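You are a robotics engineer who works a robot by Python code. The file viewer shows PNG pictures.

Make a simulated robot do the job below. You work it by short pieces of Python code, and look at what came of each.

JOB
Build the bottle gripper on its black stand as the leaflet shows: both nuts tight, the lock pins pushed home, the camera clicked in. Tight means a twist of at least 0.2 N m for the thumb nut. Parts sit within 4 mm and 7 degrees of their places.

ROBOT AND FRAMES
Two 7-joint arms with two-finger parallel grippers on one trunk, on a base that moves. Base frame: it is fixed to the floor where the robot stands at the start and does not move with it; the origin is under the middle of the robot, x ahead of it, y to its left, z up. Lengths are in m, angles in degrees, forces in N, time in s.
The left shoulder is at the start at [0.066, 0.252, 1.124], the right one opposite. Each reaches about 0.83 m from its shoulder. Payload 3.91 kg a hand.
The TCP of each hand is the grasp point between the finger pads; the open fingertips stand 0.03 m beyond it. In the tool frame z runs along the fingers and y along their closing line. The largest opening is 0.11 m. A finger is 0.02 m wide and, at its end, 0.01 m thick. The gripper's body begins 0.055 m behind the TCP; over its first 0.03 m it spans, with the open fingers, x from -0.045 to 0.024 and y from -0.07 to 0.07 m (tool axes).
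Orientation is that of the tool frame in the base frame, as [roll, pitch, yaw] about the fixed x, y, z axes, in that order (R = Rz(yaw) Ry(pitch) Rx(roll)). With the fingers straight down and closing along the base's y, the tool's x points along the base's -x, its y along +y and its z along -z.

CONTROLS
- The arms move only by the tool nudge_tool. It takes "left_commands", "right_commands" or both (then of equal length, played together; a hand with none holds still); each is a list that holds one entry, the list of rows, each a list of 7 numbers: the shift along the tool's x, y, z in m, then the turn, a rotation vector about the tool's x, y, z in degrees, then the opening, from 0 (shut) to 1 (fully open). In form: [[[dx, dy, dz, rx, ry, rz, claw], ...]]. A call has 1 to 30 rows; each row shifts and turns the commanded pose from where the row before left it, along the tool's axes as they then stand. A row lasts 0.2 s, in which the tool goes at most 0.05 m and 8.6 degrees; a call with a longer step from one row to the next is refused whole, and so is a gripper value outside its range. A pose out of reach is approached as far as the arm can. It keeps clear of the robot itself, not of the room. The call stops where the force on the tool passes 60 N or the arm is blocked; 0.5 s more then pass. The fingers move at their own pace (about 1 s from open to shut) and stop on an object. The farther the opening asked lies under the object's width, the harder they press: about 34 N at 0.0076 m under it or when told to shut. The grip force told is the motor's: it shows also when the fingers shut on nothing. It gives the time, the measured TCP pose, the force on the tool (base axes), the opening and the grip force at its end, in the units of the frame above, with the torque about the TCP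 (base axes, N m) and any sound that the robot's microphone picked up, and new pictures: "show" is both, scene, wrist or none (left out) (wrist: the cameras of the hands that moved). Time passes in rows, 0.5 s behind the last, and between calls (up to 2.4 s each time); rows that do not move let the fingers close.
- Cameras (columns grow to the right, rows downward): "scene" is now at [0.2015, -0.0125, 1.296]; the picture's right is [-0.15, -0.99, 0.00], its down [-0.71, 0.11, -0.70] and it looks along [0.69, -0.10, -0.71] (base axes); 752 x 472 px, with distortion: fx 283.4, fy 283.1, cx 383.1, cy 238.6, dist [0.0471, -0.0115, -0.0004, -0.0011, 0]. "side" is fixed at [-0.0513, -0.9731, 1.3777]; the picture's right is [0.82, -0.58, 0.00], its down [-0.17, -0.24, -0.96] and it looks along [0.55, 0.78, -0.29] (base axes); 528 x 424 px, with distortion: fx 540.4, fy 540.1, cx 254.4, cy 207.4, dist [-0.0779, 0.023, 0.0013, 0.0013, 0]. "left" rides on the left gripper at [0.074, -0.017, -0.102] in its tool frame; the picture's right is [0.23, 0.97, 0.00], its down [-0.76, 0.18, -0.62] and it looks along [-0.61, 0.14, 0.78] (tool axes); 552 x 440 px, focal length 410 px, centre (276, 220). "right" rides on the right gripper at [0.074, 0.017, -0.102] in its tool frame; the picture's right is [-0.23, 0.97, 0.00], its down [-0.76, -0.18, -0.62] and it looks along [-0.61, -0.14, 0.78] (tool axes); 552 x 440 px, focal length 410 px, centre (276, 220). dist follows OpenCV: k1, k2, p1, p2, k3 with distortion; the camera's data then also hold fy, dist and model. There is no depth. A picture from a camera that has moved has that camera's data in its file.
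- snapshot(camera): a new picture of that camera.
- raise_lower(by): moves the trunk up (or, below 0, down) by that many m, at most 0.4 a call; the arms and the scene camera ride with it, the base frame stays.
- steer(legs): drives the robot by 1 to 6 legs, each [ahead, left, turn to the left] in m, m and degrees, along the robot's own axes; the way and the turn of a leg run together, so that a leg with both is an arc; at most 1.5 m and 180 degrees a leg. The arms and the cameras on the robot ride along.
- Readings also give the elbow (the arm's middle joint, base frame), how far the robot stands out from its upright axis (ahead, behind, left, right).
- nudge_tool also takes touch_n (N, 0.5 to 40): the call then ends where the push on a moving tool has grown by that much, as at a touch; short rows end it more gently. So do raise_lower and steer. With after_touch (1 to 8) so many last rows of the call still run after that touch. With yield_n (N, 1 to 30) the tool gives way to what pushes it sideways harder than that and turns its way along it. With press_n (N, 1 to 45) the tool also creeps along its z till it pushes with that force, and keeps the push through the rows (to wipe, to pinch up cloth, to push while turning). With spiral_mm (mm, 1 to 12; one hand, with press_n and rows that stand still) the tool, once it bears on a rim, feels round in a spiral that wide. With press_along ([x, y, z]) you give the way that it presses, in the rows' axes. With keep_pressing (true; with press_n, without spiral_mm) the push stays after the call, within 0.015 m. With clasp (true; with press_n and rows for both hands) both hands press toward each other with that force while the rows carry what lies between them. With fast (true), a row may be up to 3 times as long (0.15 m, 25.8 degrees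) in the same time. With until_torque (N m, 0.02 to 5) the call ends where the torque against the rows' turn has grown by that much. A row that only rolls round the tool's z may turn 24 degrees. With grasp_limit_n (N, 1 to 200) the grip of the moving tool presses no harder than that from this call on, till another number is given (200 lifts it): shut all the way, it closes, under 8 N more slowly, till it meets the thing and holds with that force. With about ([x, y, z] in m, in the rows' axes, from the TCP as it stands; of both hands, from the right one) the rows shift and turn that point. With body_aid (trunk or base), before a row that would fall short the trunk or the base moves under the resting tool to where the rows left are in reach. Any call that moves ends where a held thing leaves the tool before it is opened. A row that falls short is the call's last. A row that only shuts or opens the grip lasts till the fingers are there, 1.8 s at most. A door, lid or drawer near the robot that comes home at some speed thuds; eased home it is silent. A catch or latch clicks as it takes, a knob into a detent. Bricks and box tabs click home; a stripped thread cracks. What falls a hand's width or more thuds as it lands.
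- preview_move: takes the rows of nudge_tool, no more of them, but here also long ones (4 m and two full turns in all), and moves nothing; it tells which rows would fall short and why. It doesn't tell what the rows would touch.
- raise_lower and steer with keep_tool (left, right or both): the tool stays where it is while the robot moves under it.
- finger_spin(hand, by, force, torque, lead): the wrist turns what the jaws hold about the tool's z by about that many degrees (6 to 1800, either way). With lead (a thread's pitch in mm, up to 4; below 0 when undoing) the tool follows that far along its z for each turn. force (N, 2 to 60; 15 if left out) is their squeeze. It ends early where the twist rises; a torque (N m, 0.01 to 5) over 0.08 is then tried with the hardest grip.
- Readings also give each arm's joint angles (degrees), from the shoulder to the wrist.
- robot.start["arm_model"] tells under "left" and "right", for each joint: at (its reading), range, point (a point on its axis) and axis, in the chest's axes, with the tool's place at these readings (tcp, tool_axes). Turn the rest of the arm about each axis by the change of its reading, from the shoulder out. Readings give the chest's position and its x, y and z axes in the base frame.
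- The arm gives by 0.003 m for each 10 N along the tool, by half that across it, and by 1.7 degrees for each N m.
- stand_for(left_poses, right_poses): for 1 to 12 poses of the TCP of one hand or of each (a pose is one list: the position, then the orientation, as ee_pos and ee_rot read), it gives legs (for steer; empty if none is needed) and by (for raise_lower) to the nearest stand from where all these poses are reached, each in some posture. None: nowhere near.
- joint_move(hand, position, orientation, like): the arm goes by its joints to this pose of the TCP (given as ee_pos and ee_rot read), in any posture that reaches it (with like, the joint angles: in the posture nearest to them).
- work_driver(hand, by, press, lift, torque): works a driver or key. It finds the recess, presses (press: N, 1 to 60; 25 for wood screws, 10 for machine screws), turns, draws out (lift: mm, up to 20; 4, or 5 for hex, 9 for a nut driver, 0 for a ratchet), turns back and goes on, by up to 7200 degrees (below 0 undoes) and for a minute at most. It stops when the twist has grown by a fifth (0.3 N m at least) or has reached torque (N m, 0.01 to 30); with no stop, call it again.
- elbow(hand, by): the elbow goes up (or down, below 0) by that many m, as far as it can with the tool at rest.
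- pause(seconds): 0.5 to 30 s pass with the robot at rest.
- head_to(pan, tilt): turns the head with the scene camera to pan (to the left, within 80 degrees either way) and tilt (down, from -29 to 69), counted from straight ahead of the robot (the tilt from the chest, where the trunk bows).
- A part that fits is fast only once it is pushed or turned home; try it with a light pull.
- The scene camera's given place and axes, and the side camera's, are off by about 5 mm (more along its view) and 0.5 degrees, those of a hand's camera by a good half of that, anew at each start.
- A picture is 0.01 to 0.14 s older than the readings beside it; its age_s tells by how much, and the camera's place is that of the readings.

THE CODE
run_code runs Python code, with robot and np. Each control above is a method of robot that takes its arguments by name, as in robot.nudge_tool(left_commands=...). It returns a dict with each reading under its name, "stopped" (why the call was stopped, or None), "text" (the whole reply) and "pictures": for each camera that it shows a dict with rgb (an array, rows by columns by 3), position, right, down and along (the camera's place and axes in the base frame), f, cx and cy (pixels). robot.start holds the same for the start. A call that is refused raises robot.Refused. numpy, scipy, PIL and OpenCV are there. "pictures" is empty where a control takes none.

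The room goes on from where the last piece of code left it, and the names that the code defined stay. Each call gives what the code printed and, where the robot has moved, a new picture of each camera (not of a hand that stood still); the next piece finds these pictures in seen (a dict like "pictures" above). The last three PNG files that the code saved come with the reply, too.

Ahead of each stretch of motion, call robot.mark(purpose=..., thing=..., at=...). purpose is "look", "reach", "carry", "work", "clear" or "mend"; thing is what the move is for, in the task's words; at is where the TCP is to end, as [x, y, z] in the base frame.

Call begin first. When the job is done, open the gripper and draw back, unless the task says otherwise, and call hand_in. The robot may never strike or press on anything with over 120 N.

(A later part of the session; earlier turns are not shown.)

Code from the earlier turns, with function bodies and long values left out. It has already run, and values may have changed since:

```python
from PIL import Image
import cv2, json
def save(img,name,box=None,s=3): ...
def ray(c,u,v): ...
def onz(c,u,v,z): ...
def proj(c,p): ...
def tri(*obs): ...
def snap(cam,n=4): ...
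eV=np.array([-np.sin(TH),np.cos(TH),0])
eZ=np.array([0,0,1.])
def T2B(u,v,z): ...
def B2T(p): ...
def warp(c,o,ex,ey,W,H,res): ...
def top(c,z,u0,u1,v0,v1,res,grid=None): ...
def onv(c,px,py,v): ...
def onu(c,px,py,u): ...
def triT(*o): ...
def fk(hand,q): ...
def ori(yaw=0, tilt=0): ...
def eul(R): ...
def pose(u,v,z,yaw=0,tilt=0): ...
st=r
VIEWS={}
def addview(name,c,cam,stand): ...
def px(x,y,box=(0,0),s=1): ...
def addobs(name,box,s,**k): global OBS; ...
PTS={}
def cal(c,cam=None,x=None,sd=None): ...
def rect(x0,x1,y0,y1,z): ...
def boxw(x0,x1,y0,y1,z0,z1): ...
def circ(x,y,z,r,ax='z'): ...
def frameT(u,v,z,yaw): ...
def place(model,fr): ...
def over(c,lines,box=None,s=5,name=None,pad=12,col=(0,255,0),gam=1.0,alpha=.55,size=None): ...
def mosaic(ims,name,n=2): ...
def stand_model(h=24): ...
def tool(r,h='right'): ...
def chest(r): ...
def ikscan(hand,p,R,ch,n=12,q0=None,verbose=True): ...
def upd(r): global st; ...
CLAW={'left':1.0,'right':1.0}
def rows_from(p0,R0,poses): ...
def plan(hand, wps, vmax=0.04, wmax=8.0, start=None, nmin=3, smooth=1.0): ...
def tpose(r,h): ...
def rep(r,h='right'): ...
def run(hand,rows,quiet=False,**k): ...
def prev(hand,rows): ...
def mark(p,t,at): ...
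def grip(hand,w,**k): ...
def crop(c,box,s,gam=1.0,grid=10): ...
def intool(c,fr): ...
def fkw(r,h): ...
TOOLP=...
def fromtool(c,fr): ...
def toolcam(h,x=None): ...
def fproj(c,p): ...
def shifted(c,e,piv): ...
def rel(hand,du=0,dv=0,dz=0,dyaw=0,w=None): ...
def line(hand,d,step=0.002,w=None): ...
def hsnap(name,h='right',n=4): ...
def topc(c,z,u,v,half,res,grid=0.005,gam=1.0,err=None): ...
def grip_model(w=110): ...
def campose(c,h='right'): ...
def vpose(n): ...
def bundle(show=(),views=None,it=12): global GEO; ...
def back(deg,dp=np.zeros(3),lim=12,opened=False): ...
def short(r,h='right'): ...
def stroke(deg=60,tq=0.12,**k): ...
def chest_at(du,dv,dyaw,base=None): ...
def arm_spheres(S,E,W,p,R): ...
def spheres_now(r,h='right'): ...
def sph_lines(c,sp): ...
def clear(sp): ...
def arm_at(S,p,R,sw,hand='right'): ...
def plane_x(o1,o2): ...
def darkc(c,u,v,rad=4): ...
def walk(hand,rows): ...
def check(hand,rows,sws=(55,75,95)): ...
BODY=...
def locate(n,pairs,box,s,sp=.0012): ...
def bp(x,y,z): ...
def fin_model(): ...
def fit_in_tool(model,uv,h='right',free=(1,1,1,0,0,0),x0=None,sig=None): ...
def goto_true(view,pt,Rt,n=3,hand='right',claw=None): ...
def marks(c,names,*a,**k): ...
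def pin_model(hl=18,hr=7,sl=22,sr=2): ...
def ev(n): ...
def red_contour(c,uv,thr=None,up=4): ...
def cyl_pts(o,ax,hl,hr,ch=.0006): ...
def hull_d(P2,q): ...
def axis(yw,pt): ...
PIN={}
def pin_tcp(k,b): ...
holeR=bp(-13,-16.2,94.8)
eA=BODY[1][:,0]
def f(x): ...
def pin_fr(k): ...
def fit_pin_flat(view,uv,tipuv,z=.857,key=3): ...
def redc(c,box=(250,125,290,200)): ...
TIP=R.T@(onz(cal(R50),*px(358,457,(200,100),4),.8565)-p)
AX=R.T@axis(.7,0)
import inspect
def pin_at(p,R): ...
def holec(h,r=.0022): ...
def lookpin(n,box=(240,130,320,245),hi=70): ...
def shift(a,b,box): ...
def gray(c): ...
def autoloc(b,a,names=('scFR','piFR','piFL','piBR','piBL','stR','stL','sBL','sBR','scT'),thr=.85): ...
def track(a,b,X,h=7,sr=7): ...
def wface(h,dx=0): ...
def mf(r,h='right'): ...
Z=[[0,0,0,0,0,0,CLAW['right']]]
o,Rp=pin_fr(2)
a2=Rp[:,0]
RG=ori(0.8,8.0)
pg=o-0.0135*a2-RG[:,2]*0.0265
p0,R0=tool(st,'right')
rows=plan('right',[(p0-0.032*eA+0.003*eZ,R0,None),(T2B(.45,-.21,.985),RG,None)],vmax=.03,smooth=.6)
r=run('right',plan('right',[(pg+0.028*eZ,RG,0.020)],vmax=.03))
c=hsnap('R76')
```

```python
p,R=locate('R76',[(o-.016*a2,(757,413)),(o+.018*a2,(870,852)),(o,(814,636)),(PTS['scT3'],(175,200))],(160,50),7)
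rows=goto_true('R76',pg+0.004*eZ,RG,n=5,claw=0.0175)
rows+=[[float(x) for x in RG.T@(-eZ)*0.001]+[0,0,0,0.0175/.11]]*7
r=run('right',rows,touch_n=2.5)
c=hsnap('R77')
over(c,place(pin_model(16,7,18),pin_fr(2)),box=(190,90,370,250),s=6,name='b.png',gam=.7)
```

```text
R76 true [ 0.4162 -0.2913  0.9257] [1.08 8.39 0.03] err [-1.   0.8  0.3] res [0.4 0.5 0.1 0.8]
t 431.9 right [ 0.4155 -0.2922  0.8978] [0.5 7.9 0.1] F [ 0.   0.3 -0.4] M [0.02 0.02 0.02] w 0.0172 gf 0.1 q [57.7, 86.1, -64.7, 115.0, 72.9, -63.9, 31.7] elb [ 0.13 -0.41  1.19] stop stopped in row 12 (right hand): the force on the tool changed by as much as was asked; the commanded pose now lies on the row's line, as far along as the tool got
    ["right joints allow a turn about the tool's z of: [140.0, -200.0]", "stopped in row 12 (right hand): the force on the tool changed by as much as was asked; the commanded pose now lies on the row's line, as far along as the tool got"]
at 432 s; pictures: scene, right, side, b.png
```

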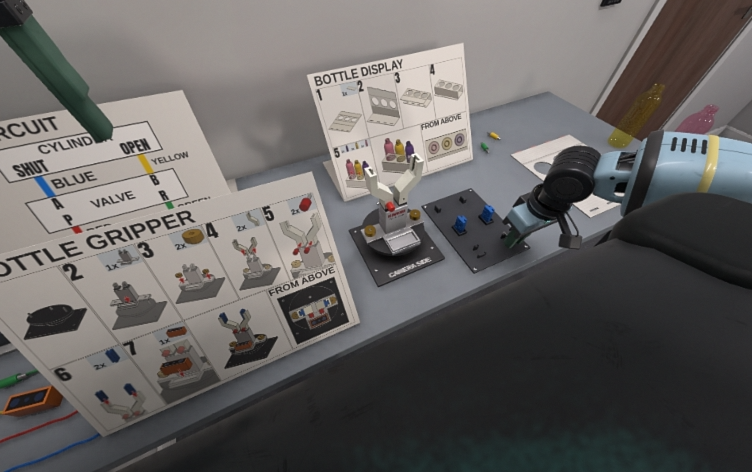

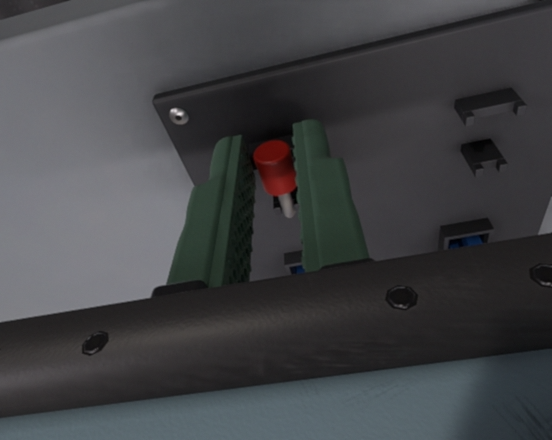

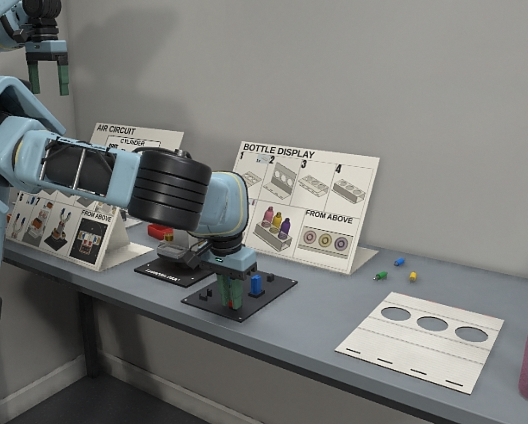

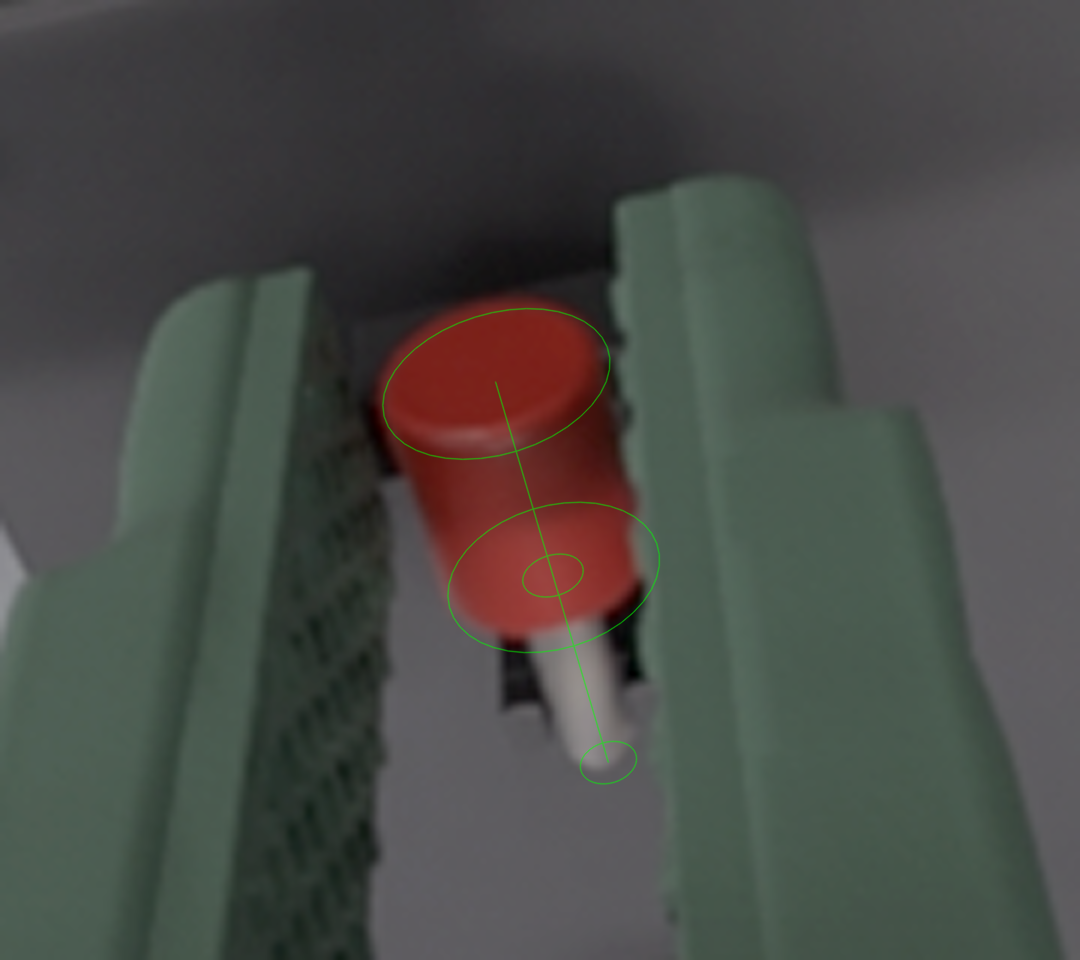

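```python
r=run('right',line('right',-0.0021*a2+0.0001*eZ,step=.003),quiet=True)
r=grip('right',0,grasp_limit_n=12);c=hsnap('R78');print(redc(c))
mark('carry','second lock pin',holeR-0.016*eA+0.027*eZ)
r=run('right',line('right',0.005*eZ,step=.0025));c=hsnap('R79');print(redc(c))
ims=[over(VIEWS[n],place(pin_model(16,7,18),pin_fr(2)),box=(230,110,330,250),s=6,gam=.7) for n in('R78','R79')]
Image.fromarray(np.hstack(ims)).save('b.png')
```

```text
t 433.5 right [ 0.4144 -0.2921  0.8977] [0.5 7.9 0.1] F [-0.2  1.  -0.1] M [0.   0.01 0.01] w 0.0126 gf 10.7 q [57.6, 86.4, -64.7, 115.3, 72.9, -63.6, 31.7] elb [ 0.13 -0.41  1.19] stop None
    ['left_mean force: [0.0, 0.42, 0.22]', 'right_mean force: [-0.13, -0.04, -0.15]', "right joints allow a turn about the tool's z of: [140.0, -200.0]"]
[274.2156 170.2158]
t 434.2 right [ 0.4142 -0.2917  0.9039] [0.5 8.  0.1] F [-0.3 -0.2  0. ] M [-0.03  0.02  0.  ] w 0.0126 gf 10.6 q [57.9, 86.8, -64.3, 115.7, 73.4, -64.2, 31.6] elb [ 0.12 -0.41  1.2 ] stop None
    ["right joints allow a turn about the tool's z of: [140.0, -200.0]"]
[274.1176 170.1868]
at 434 s; pictures: scene, right, side, b.png
```

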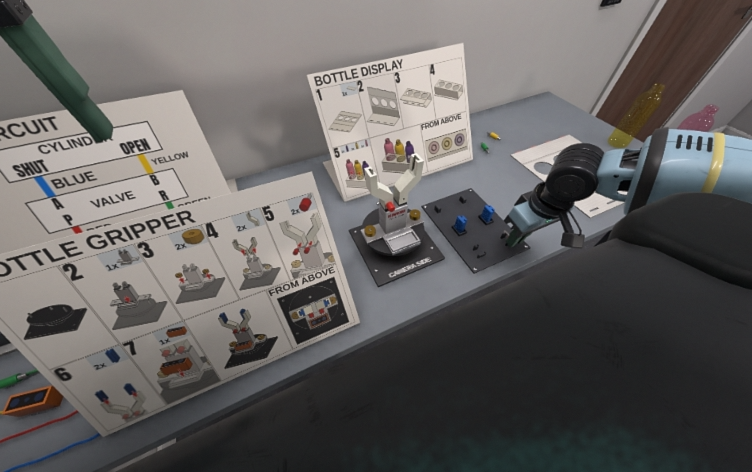

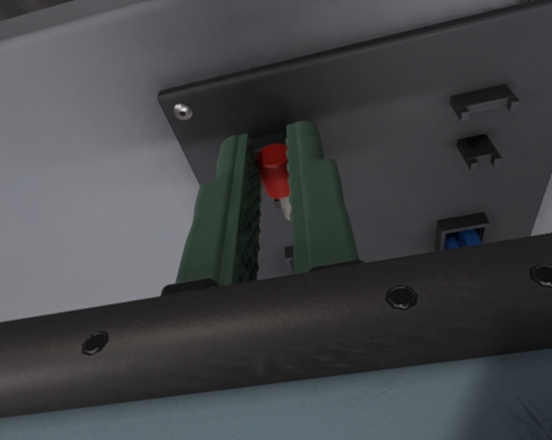

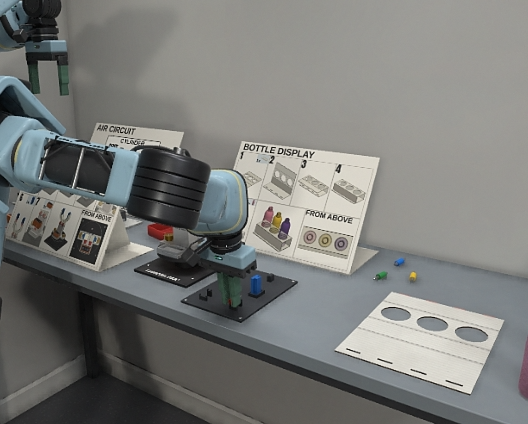

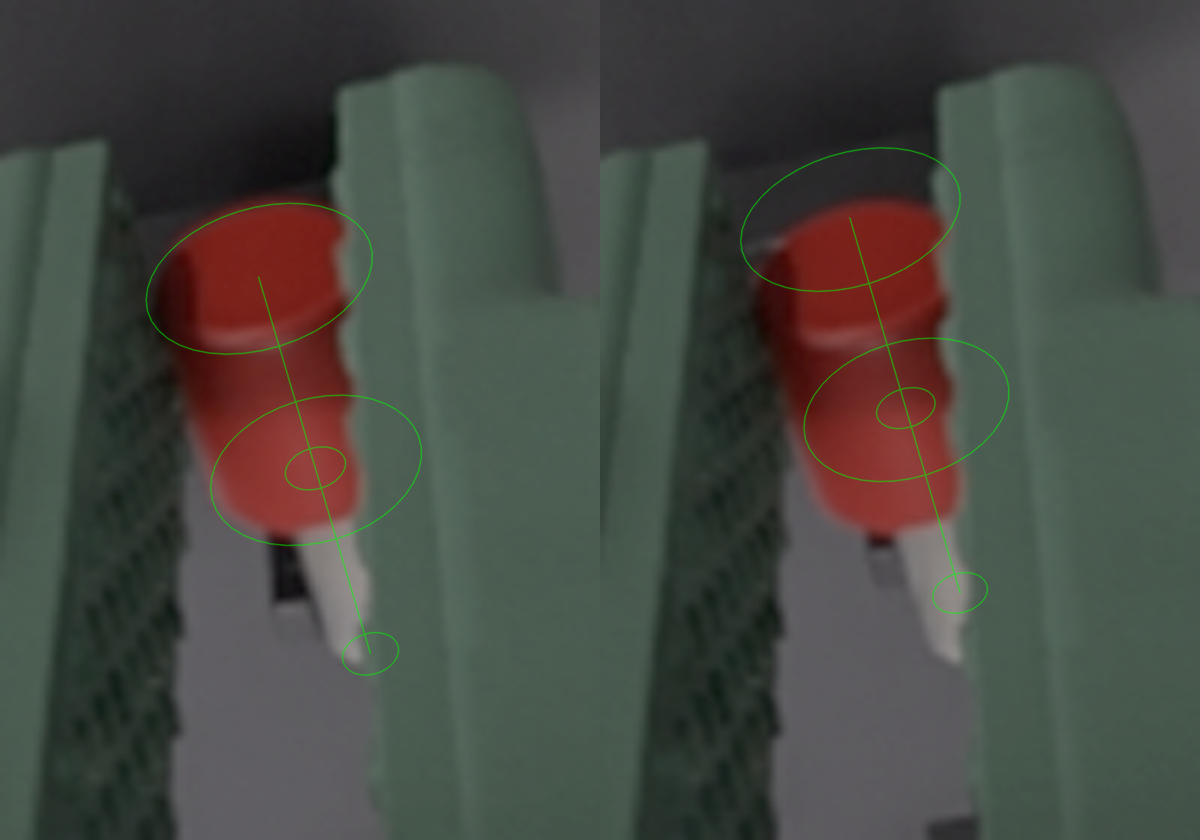

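```python
p,R=TOOLP['R78'];TIP1,AX1=TIP.copy(),AX.copy()
TIP=R.T@(o+(0.018-0.0007)*a2-p);TIP[1]=0;AX=R.T@a2;AX[1]=0;AX/=np.linalg.norm(AX);print(TIP,AX)
RI2=ori(.87,np.degrees(np.arcsin(AX[2])));hR=holeR+0.0007*eZ
pt=hR-0.006*eA-RI2@TIP
mark('carry','second lock pin',hR+0.018*eA-RI2@TIP)
p0,R0=tool(st,'right')
rows=plan('right',[(p0+0.05*eZ+0.01*eV,None,None),(pt-0.03*eA-0.02*eV-.003*eZ,RI2,None),(pt,RI2,None)],vmax=.025)
print(check('right',rows))
r=run('right',rows);c=hsnap('R80',n=8);print(redc(c))
p,R=autoloc('R80','R55');print('tip',(B2T(p+R@TIP-holeR)*1000).round(2))
def showpin(n,h,hi=170):
    c=dict(ev(n));c['rgb']=np.clip(np.asarray(c['rgb']).astype(float)/hi,0,1)*255;p,R=vpose(n)
    Image.fromarray(np.hstack([over(c,pin_at(p,R)+[holec(h),wface(h)],box=(245,130,315,255),s=9,alpha=a) for a in(.4,0)])).save('a.png')
showpin('R80',holeR)
```

```text
[-0.0317  0.      0.0304] [-0.9906  0.      0.1366]
{'grip': 0.102, 'disp': 0.26, 'air': 0.408, 'wall': 0.423}
t 437.5 right [ 0.497  -0.0679  1.0206] [0.9 8.  0.1] F [ 0.6 -0.4  0.2] M [ 0.01 -0.05  0.02] w 0.0126 gf 10.3 q [79.0, 48.5, -59.2, 116.5, 71.2, -102.3, 58.9] elb [ 0.3  -0.32  1.13] stop None
    ["right joints allow a turn about the tool's z of: [110.0, -230.0]"]
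[274.9485 170.9558]
7 R80 true [ 0.4963 -0.068   1.0205] [0.93 8.02 0.09] err [-0.7 -0.1 -0.1] res [0.5 0.1 1.1 0.6 0.2 0.3 0.3]
tip [-7.84 -0.95  1.07]
at 437 s; pictures: scene, right, side, a.png
```

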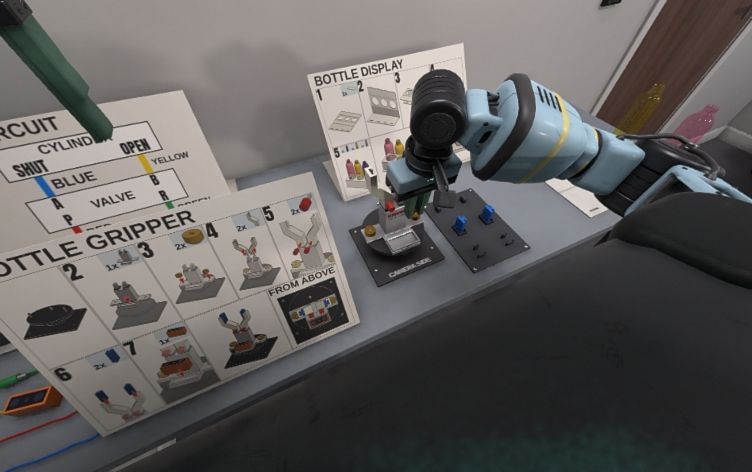

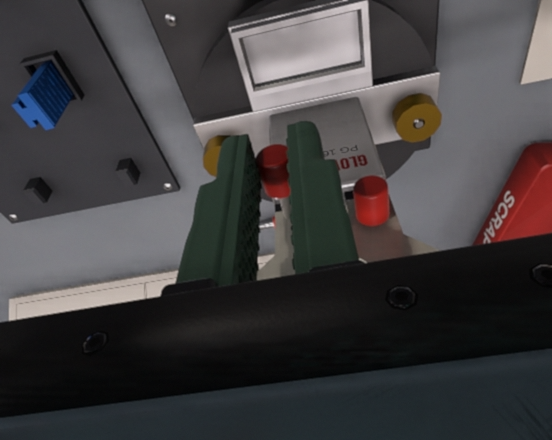

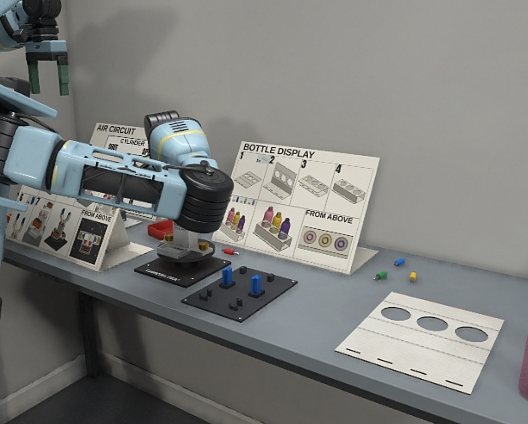

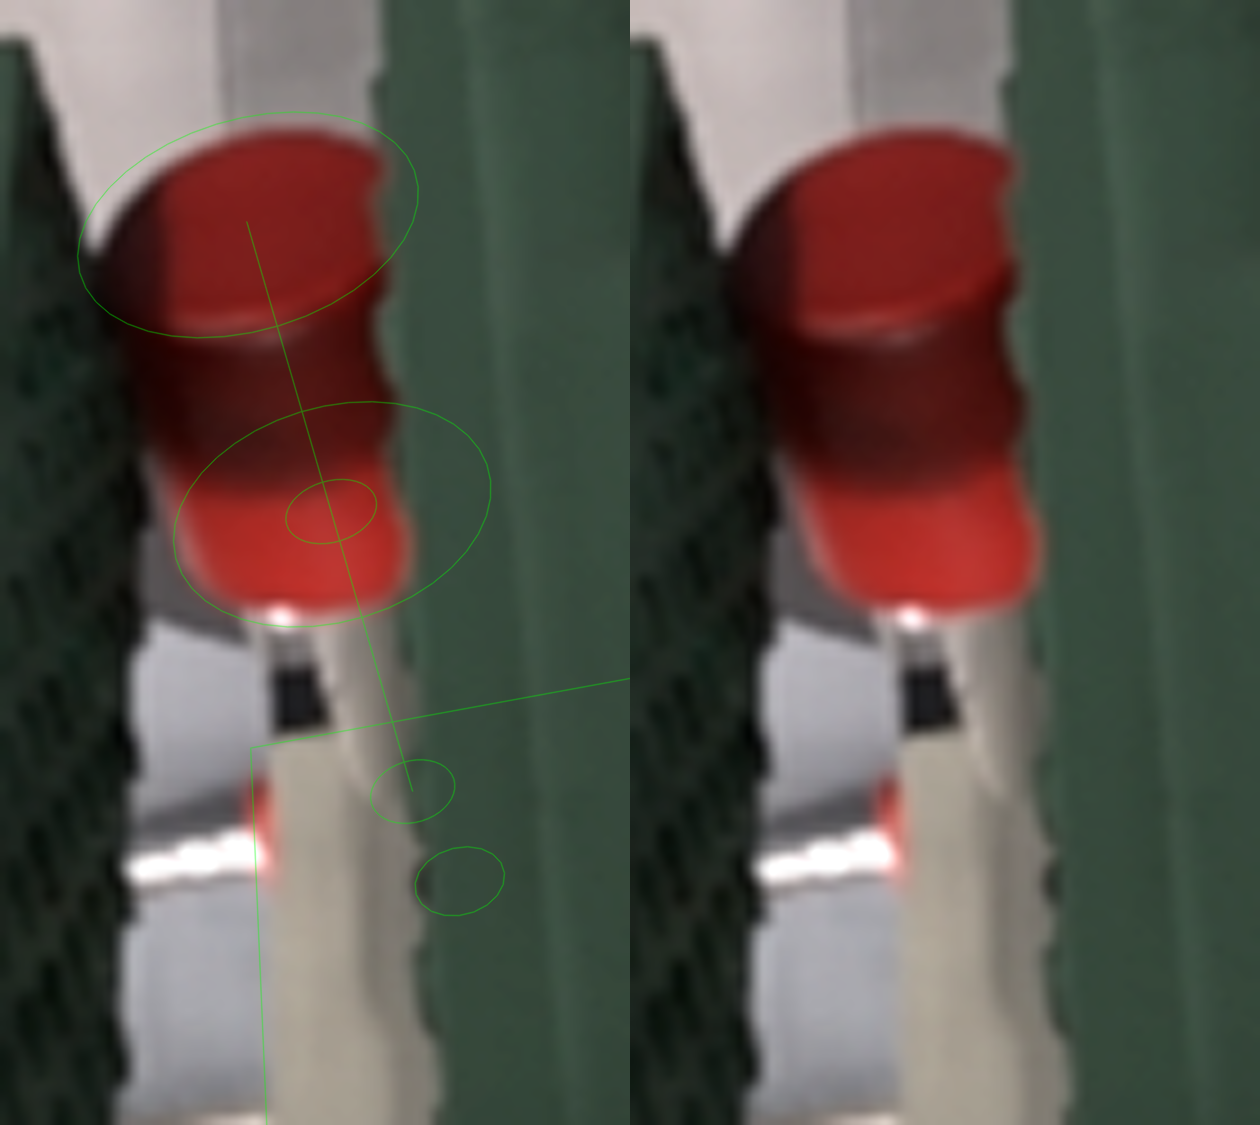

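```python
aim=holeR+0.001*eZ+0.0004*eV
mark('work','second lock pin',aim+0.018*eA-RI2@TIP)
rows=goto_true('R80',aim-0.003*eA-RI2@TIP,RI2,n=2)
d=RI2.T@eA
rows+= [[float(x) for x in d*0.0012]+[0,0,0,CLAW['right']] for _ in range(5)]+[[float(x) for x in d*0.002]+[0,0,0,CLAW['right']] for _ in range(9)]
r=run('right',rows,touch_n=3)
c=hsnap('R81',n=8);p,R=autoloc('R81','R80');print('tip',(B2T(p+R@TIP-holeR)*1000).round(2),shift('R80','R81',(260,148,284,172)));showpin('R81',holeR,130)
```

```text
t 439.0 right [ 0.5047 -0.0659  1.0201] [0.9 8.1 0.1] F [-0.8 -0.2 -0.5] M [ 0.    0.   -0.02] w 0.0126 gf 10.6 q [79.3, 47.7, -59.2, 115.2, 70.9, -102.3, 58.4] elb [ 0.31 -0.31  1.13] stop stopped in row 5 (right hand): the force on the tool changed by as much as was asked; the commanded pose now lies on the row's line, as far along as the tool got
    ["right joints allow a turn about the tool's z of: [120.0, -230.0]", "stopped in row 5 (right hand): the force on the tool changed by as much as was asked; the commanded pose now lies on the row's line, as far along as the tool got"]
8 R81 true [ 0.502  -0.0668  1.0205] [0.58 7.88 0.29] err [-2.7 -0.8  0.4] res [1.6 1.5 0.8 4.9 1.3 1.3 4.8 2. ]
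tip [-2.16  0.16  0.92] [0.   0.02]
at 439 s; pictures: scene, right, side, a.png
```

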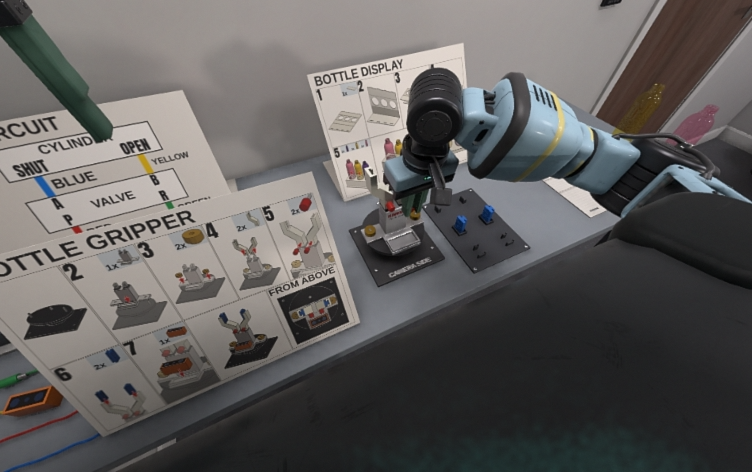

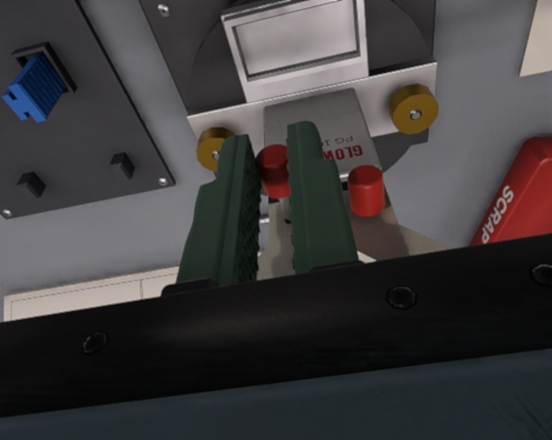

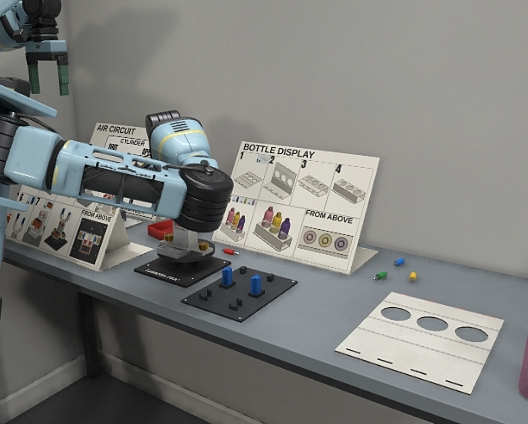

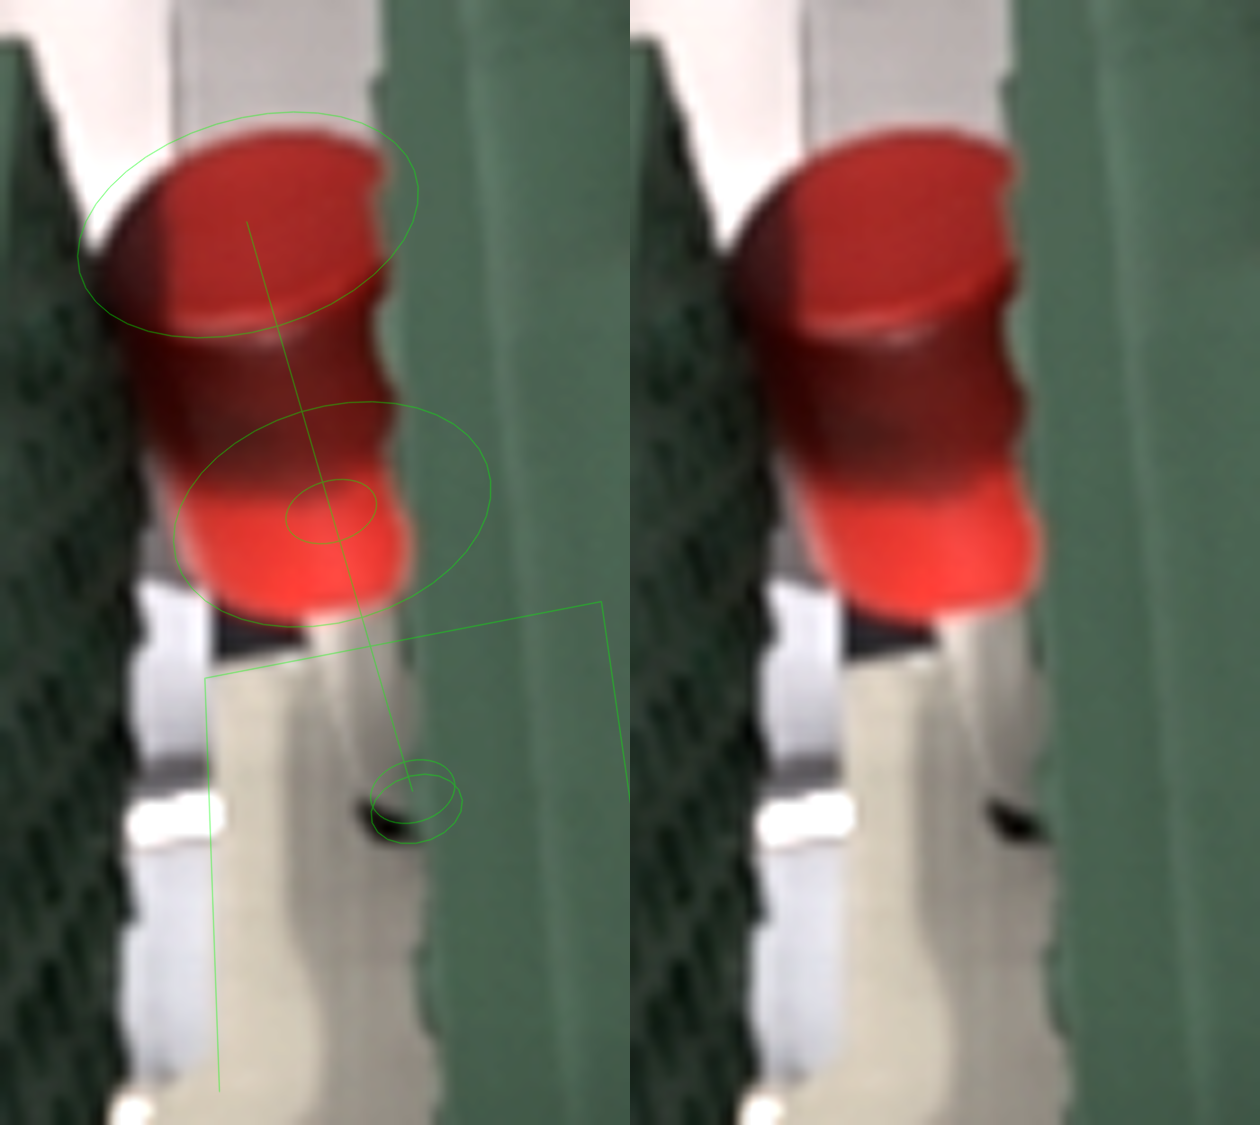

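```python
NM=('scFR','piFR','piFL','piBR','piBL','stL','sBL','scT','scT2')
p,R=autoloc('R81','R80',NM);print('tip',(B2T(p+R@TIP-holeR)*1000).round(2))
rows=line('right',0.0008*eZ-0.0005*eV,step=.002)+line('right',0.004*eA,step=.001)+line('right',0.018*eA,step=.002)
r=run('right',rows,touch_n=3)
c=hsnap('R82',n=8);p,R=autoloc('R82','R80',NM);print('tip',(B2T(p+R@TIP-holeR)*1000).round(2),shift('R80','R82',(260,148,284,172)));showpin('R82',holeR,130)
```

```text
6 R81 true [ 0.5024 -0.0661  1.0204] [0.91 8.06 0.11] err [-2.3 -0.2  0.3] res [0.2 0.2 0.1 0.3 0.3 0.2]
tip [-1.7   0.89  0.98]
t 442.4 right [ 0.5221 -0.0648  1.022 ] [ 1.   7.8 -0.3] F [-0.3  0.6  0.1] M [-0.01  0.03  0.  ] w 0.0126 gf 10.8 q [80.4, 45.7, -59.6, 110.8, 70.2, -102.7, 56.0] elb [ 0.32 -0.3   1.13] stop stopped in row 14 (right hand): the force on the tool changed by as much as was asked; the commanded pose now lies on the row's line, as far along as the tool got
    ["right joints allow a turn about the tool's z of: [120.0, -230.0]", "stopped in row 14 (right hand): the force on the tool changed by as much as was asked; the commanded pose now lies on the row's line, as far along as the tool got"]
5 R82 true [ 0.5208 -0.0658  1.0219] [ 1.    7.76 -0.33] err [-1.3 -1.  -0.1] res [0.2 0.5 0.2 0.2 0.3]
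tip [16.6   1.01  2.34] [-0.45 -0.05]
at 442 s; pictures: scene, right, side, a.png
```

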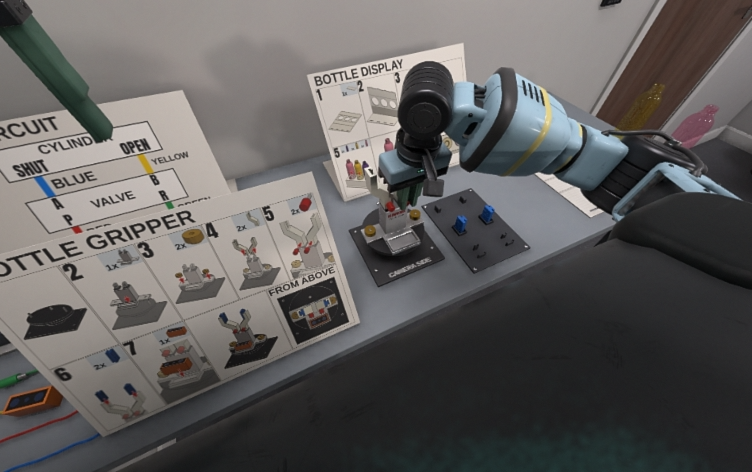

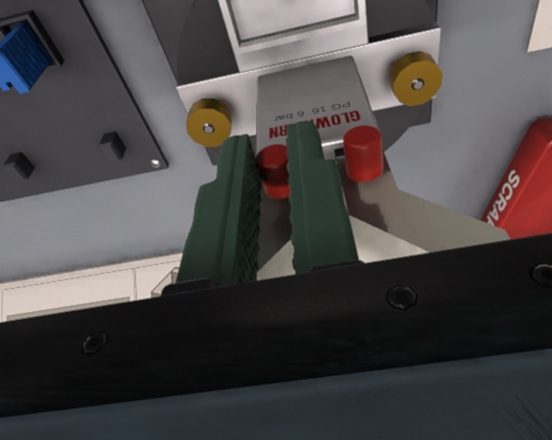

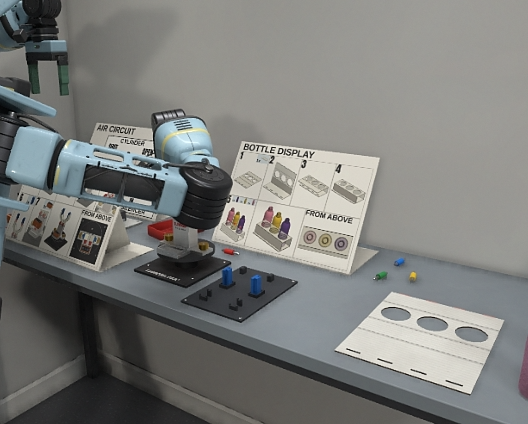

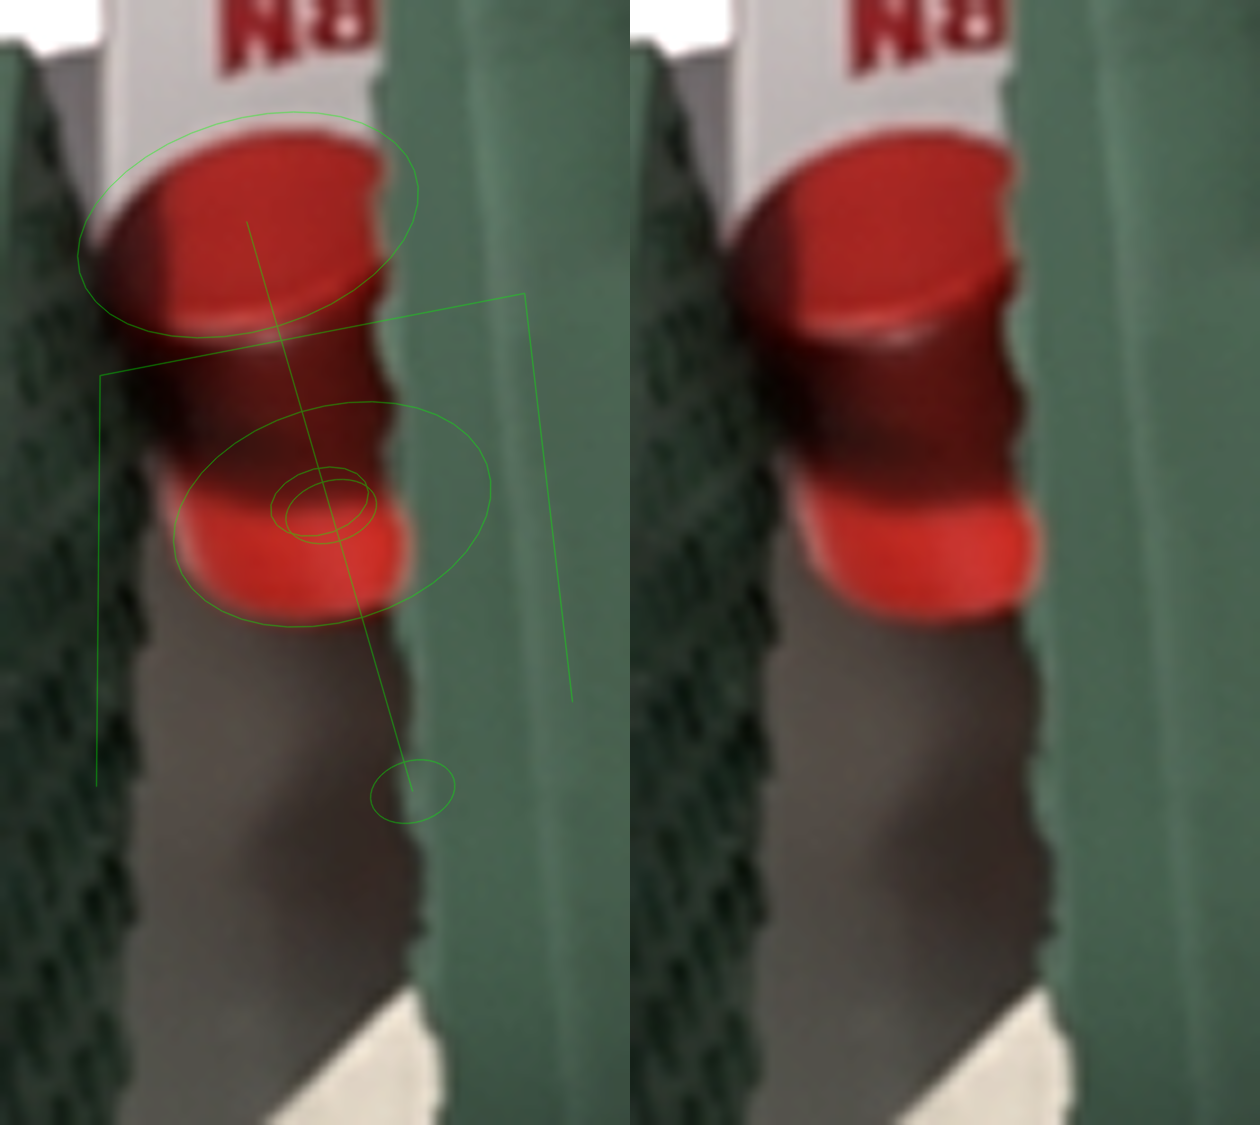

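```python
r=grip('right',0,quiet=True,grasp_limit_n=28)
Z=[[0,0,0,0,0,0,0.0]]
dd=tool(st,'right')[1].T@eA
def ax(mm,n): return [[float(x) for x in dd*mm/1000/n]+[0,0,0,CLAW['right']]]*n
NM=('piBR','piBL','stL','stR','sBL','scT')
def probe(n,r):
    c=hsnap(n,n=6);p,R=autoloc(n,'R82',NM);e=B2T(p+R@TIP-holeR)*1000;print('   F',mf(r).round(2),'M',B2T(np.array(r['right_moment'])).round(2),'tip',e.round(2),'pin',shift('R82',n,(260,148,284,172)),[l for l in r['text'].split('\n') if 'sound' in l or 'click' in l]);return mf(r),e
r=run('right',ax(9,5)+Z*3,quiet=True);F,e=probe('R83',r)
r=run('right',ax(F[0]/2.05+0.8,4)+Z*3,quiet=True);F,e=probe('R84',r)
for i in range(4):
    r=run('right',ax(-0.7,1)+Z*4,quiet=True);F,e1=probe('R85%d'%i,r)
    if F[0]>0.7 or e1[0]<e[0]-0.7: break
im=np.asarray(VIEWS['R82']['rgb']).astype(float)[100:230,310:440]
Image.fromarray(cv2.resize((np.clip(im/170,0,1)*255).astype(np.uint8),None,fx=8,fy=8,interpolation=cv2.INTER_CUBIC)).save('a.png')
```

```text
6 R83 true [ 0.5235 -0.0658  1.0215] [ 1.2   6.51 -0.47] err [-0.7  0.2 -0.1] res [0.2 0.1 0.1 0.2 0.2 0.2]
   F [-16.29   0.6    1.15] M [-0.02  0.43 -0.02] tip [18.66  1.12  1.18] pin [-2.28 -3.93] []
6 R84 true [ 0.5226 -0.066   1.0211] [ 1.    7.78 -0.39] err [-0.9 -0.5  0. ] res [0.2 0.1 0.1 0.2 0.1 0.1]
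   F [-0.41  0.36  0.15] M [-0.   -0.01  0.  ] tip [18.41  0.82  1.54] pin [-2.24 -4.13] []
6 R850 true [ 0.5225 -0.066   1.0212] [ 1.    7.78 -0.39] err [-0.9 -0.4  0.1] res [0.1 0.1 0.2 0.1 0.  0.1]
   F [0.19 0.28 0.27] M [ 0.01 -0.    0.05] tip [18.29  0.83  1.57] pin [-2.26 -4.11] []
6 R851 true [ 0.5216 -0.0657  1.0211] [ 0.95  7.77 -0.31] err [-1.  -0.2  0. ] res [0.1 0.1 0.1 0.3 0.2 0.2]
   F [0.12 0.18 0.15] M [ 0.01  0.01 -0.01] tip [17.33  1.07  1.53] pin [-2.22 -4.12] []
at 448 s; pictures: scene, side, a.png
```

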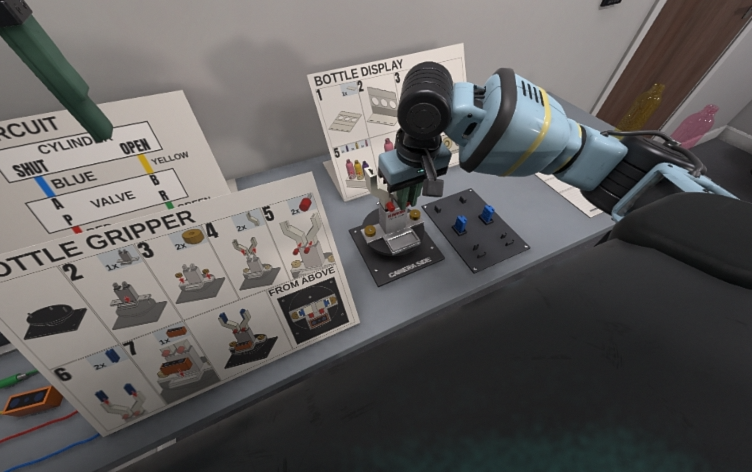

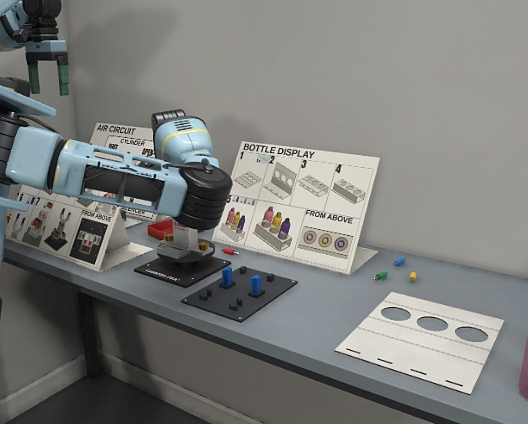

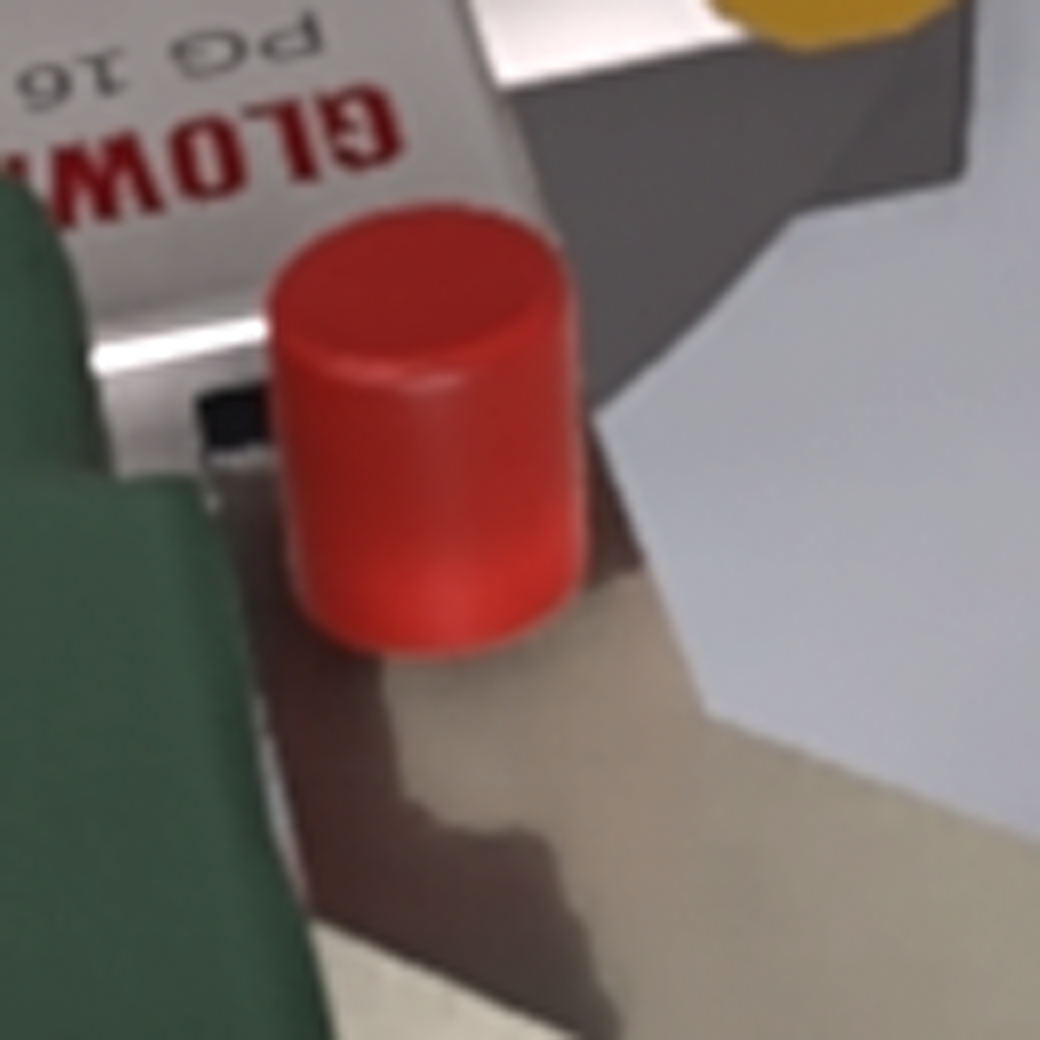

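```python
def facec(n,x=-13,y=(-60,60),z=(70,150),res=8,hi=200):
    c=cal(ev(n));ys=np.arange(y[1],y[0],-1/res);zs=np.arange(z[1],z[0],-1/res);Y,Zg=np.meshgrid(ys,zs)
    P=BODY[0]+(np.stack([np.full(Y.size,x),Y.ravel(),Zg.ravel()],1)/1000)@BODY[1].T
    uv=fproj(c,P).reshape(*Y.shape,2).astype(np.float32)
    im=cv2.remap(np.asarray(c['rgb']).astype(np.float32),uv[...,0],uv[...,1],cv2.INTER_CUBIC)
    im=(np.clip(im/hi,0,1)**.7*255).astype(np.uint8);o=im.copy()
    for yy in range(-60,61,10):
        if y[0]<yy<y[1]: cv2.line(o,(int((y[1]-yy)*res),0),(int((y[1]-yy)*res),9999),(0,255,255),1)
    for zz in range(0,200,10):
        if z[0]<zz<z[1]: cv2.line(o,(0,int((z[1]-zz)*res)),(9999,int((z[1]-zz)*res)),(0,255,255),1);cv2.putText(im,str(zz),(2,int((z[1]-zz)*res)-2),0,.35,(255,255,0),1)
    im=cv2.addWeighted(im,.8,o,.2,0);cv2.putText(im,n,(40,14),0,.5,(255,255,0),1);return im
print([n for n in VIEWS])
ns=['R54','R57','R62','R66','R67','R74','R80','R82']
ims=[facec(n,y=(0,50),z=(70,135),res=7) for n in ns]
Image.fromarray(np.vstack([np.hstack(ims[:4]),np.hstack(ims[4:])])).save('a.png')
ns=['R57','R62','R66','R74','R81','R82','R83','R851']
ims=[facec(n,y=(-50,0),z=(70,135),res=7) for n in ns]
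Image.fromarray(np.vstack([np.hstack(ims[:4]),np.hstack(ims[4:])])).save('b.png')
```

```text
['S0', 'S1', 'S2', 'S4', 'S5', 'R0', 'R1', 'L0', 'L1', 'D0', 'R2', 'R3', 'R4', 'R5', 'R6', 'R7', 'R8', 'R9', 'R10', 'R11', 'R12', 'R13', 'R14', 'R15', 'R16', 'L2', 'S7', 'R17', 'R18', 'S9', 'R19', 'R20', 'R21', 'R22', 'R23', 'R24', 'R25', 'R26', 'R27', 'R28', 'L3', 'S11', 'R29', 'R30', 'R31', 'R32', 'R33', 'R34', 'R35', 'R36', 'R37', 'R38', 'S12', 'L4', 'R39', 'R40', 'R41', 'R42', 'R43', 'S13', 'D7', 'R44', 'R45', 'R46', 'R47', 'S14', 'D8', 'R48', 'R49', 'R50', 'R51', 'R52', 'R53', 'R54', 'R55', 'R56', 'R57', 'R58', 'R59', 'R60', 'R61', 'R62', 'R63', 'R64', 'R65', 'R66', 'R67', 'R68', 'R690', 'R691', 'R692', 'R70', 'R71', 'R720', 'R721', 'R722', 'R730', 'R74', 'R75', 'R76', 'R77', 'R78', 'R79', 'R80', 'R81', 'R82', 'R83', 'R84', 'R850', 'R851']
at 448 s; pictures: a.png, b.png
```

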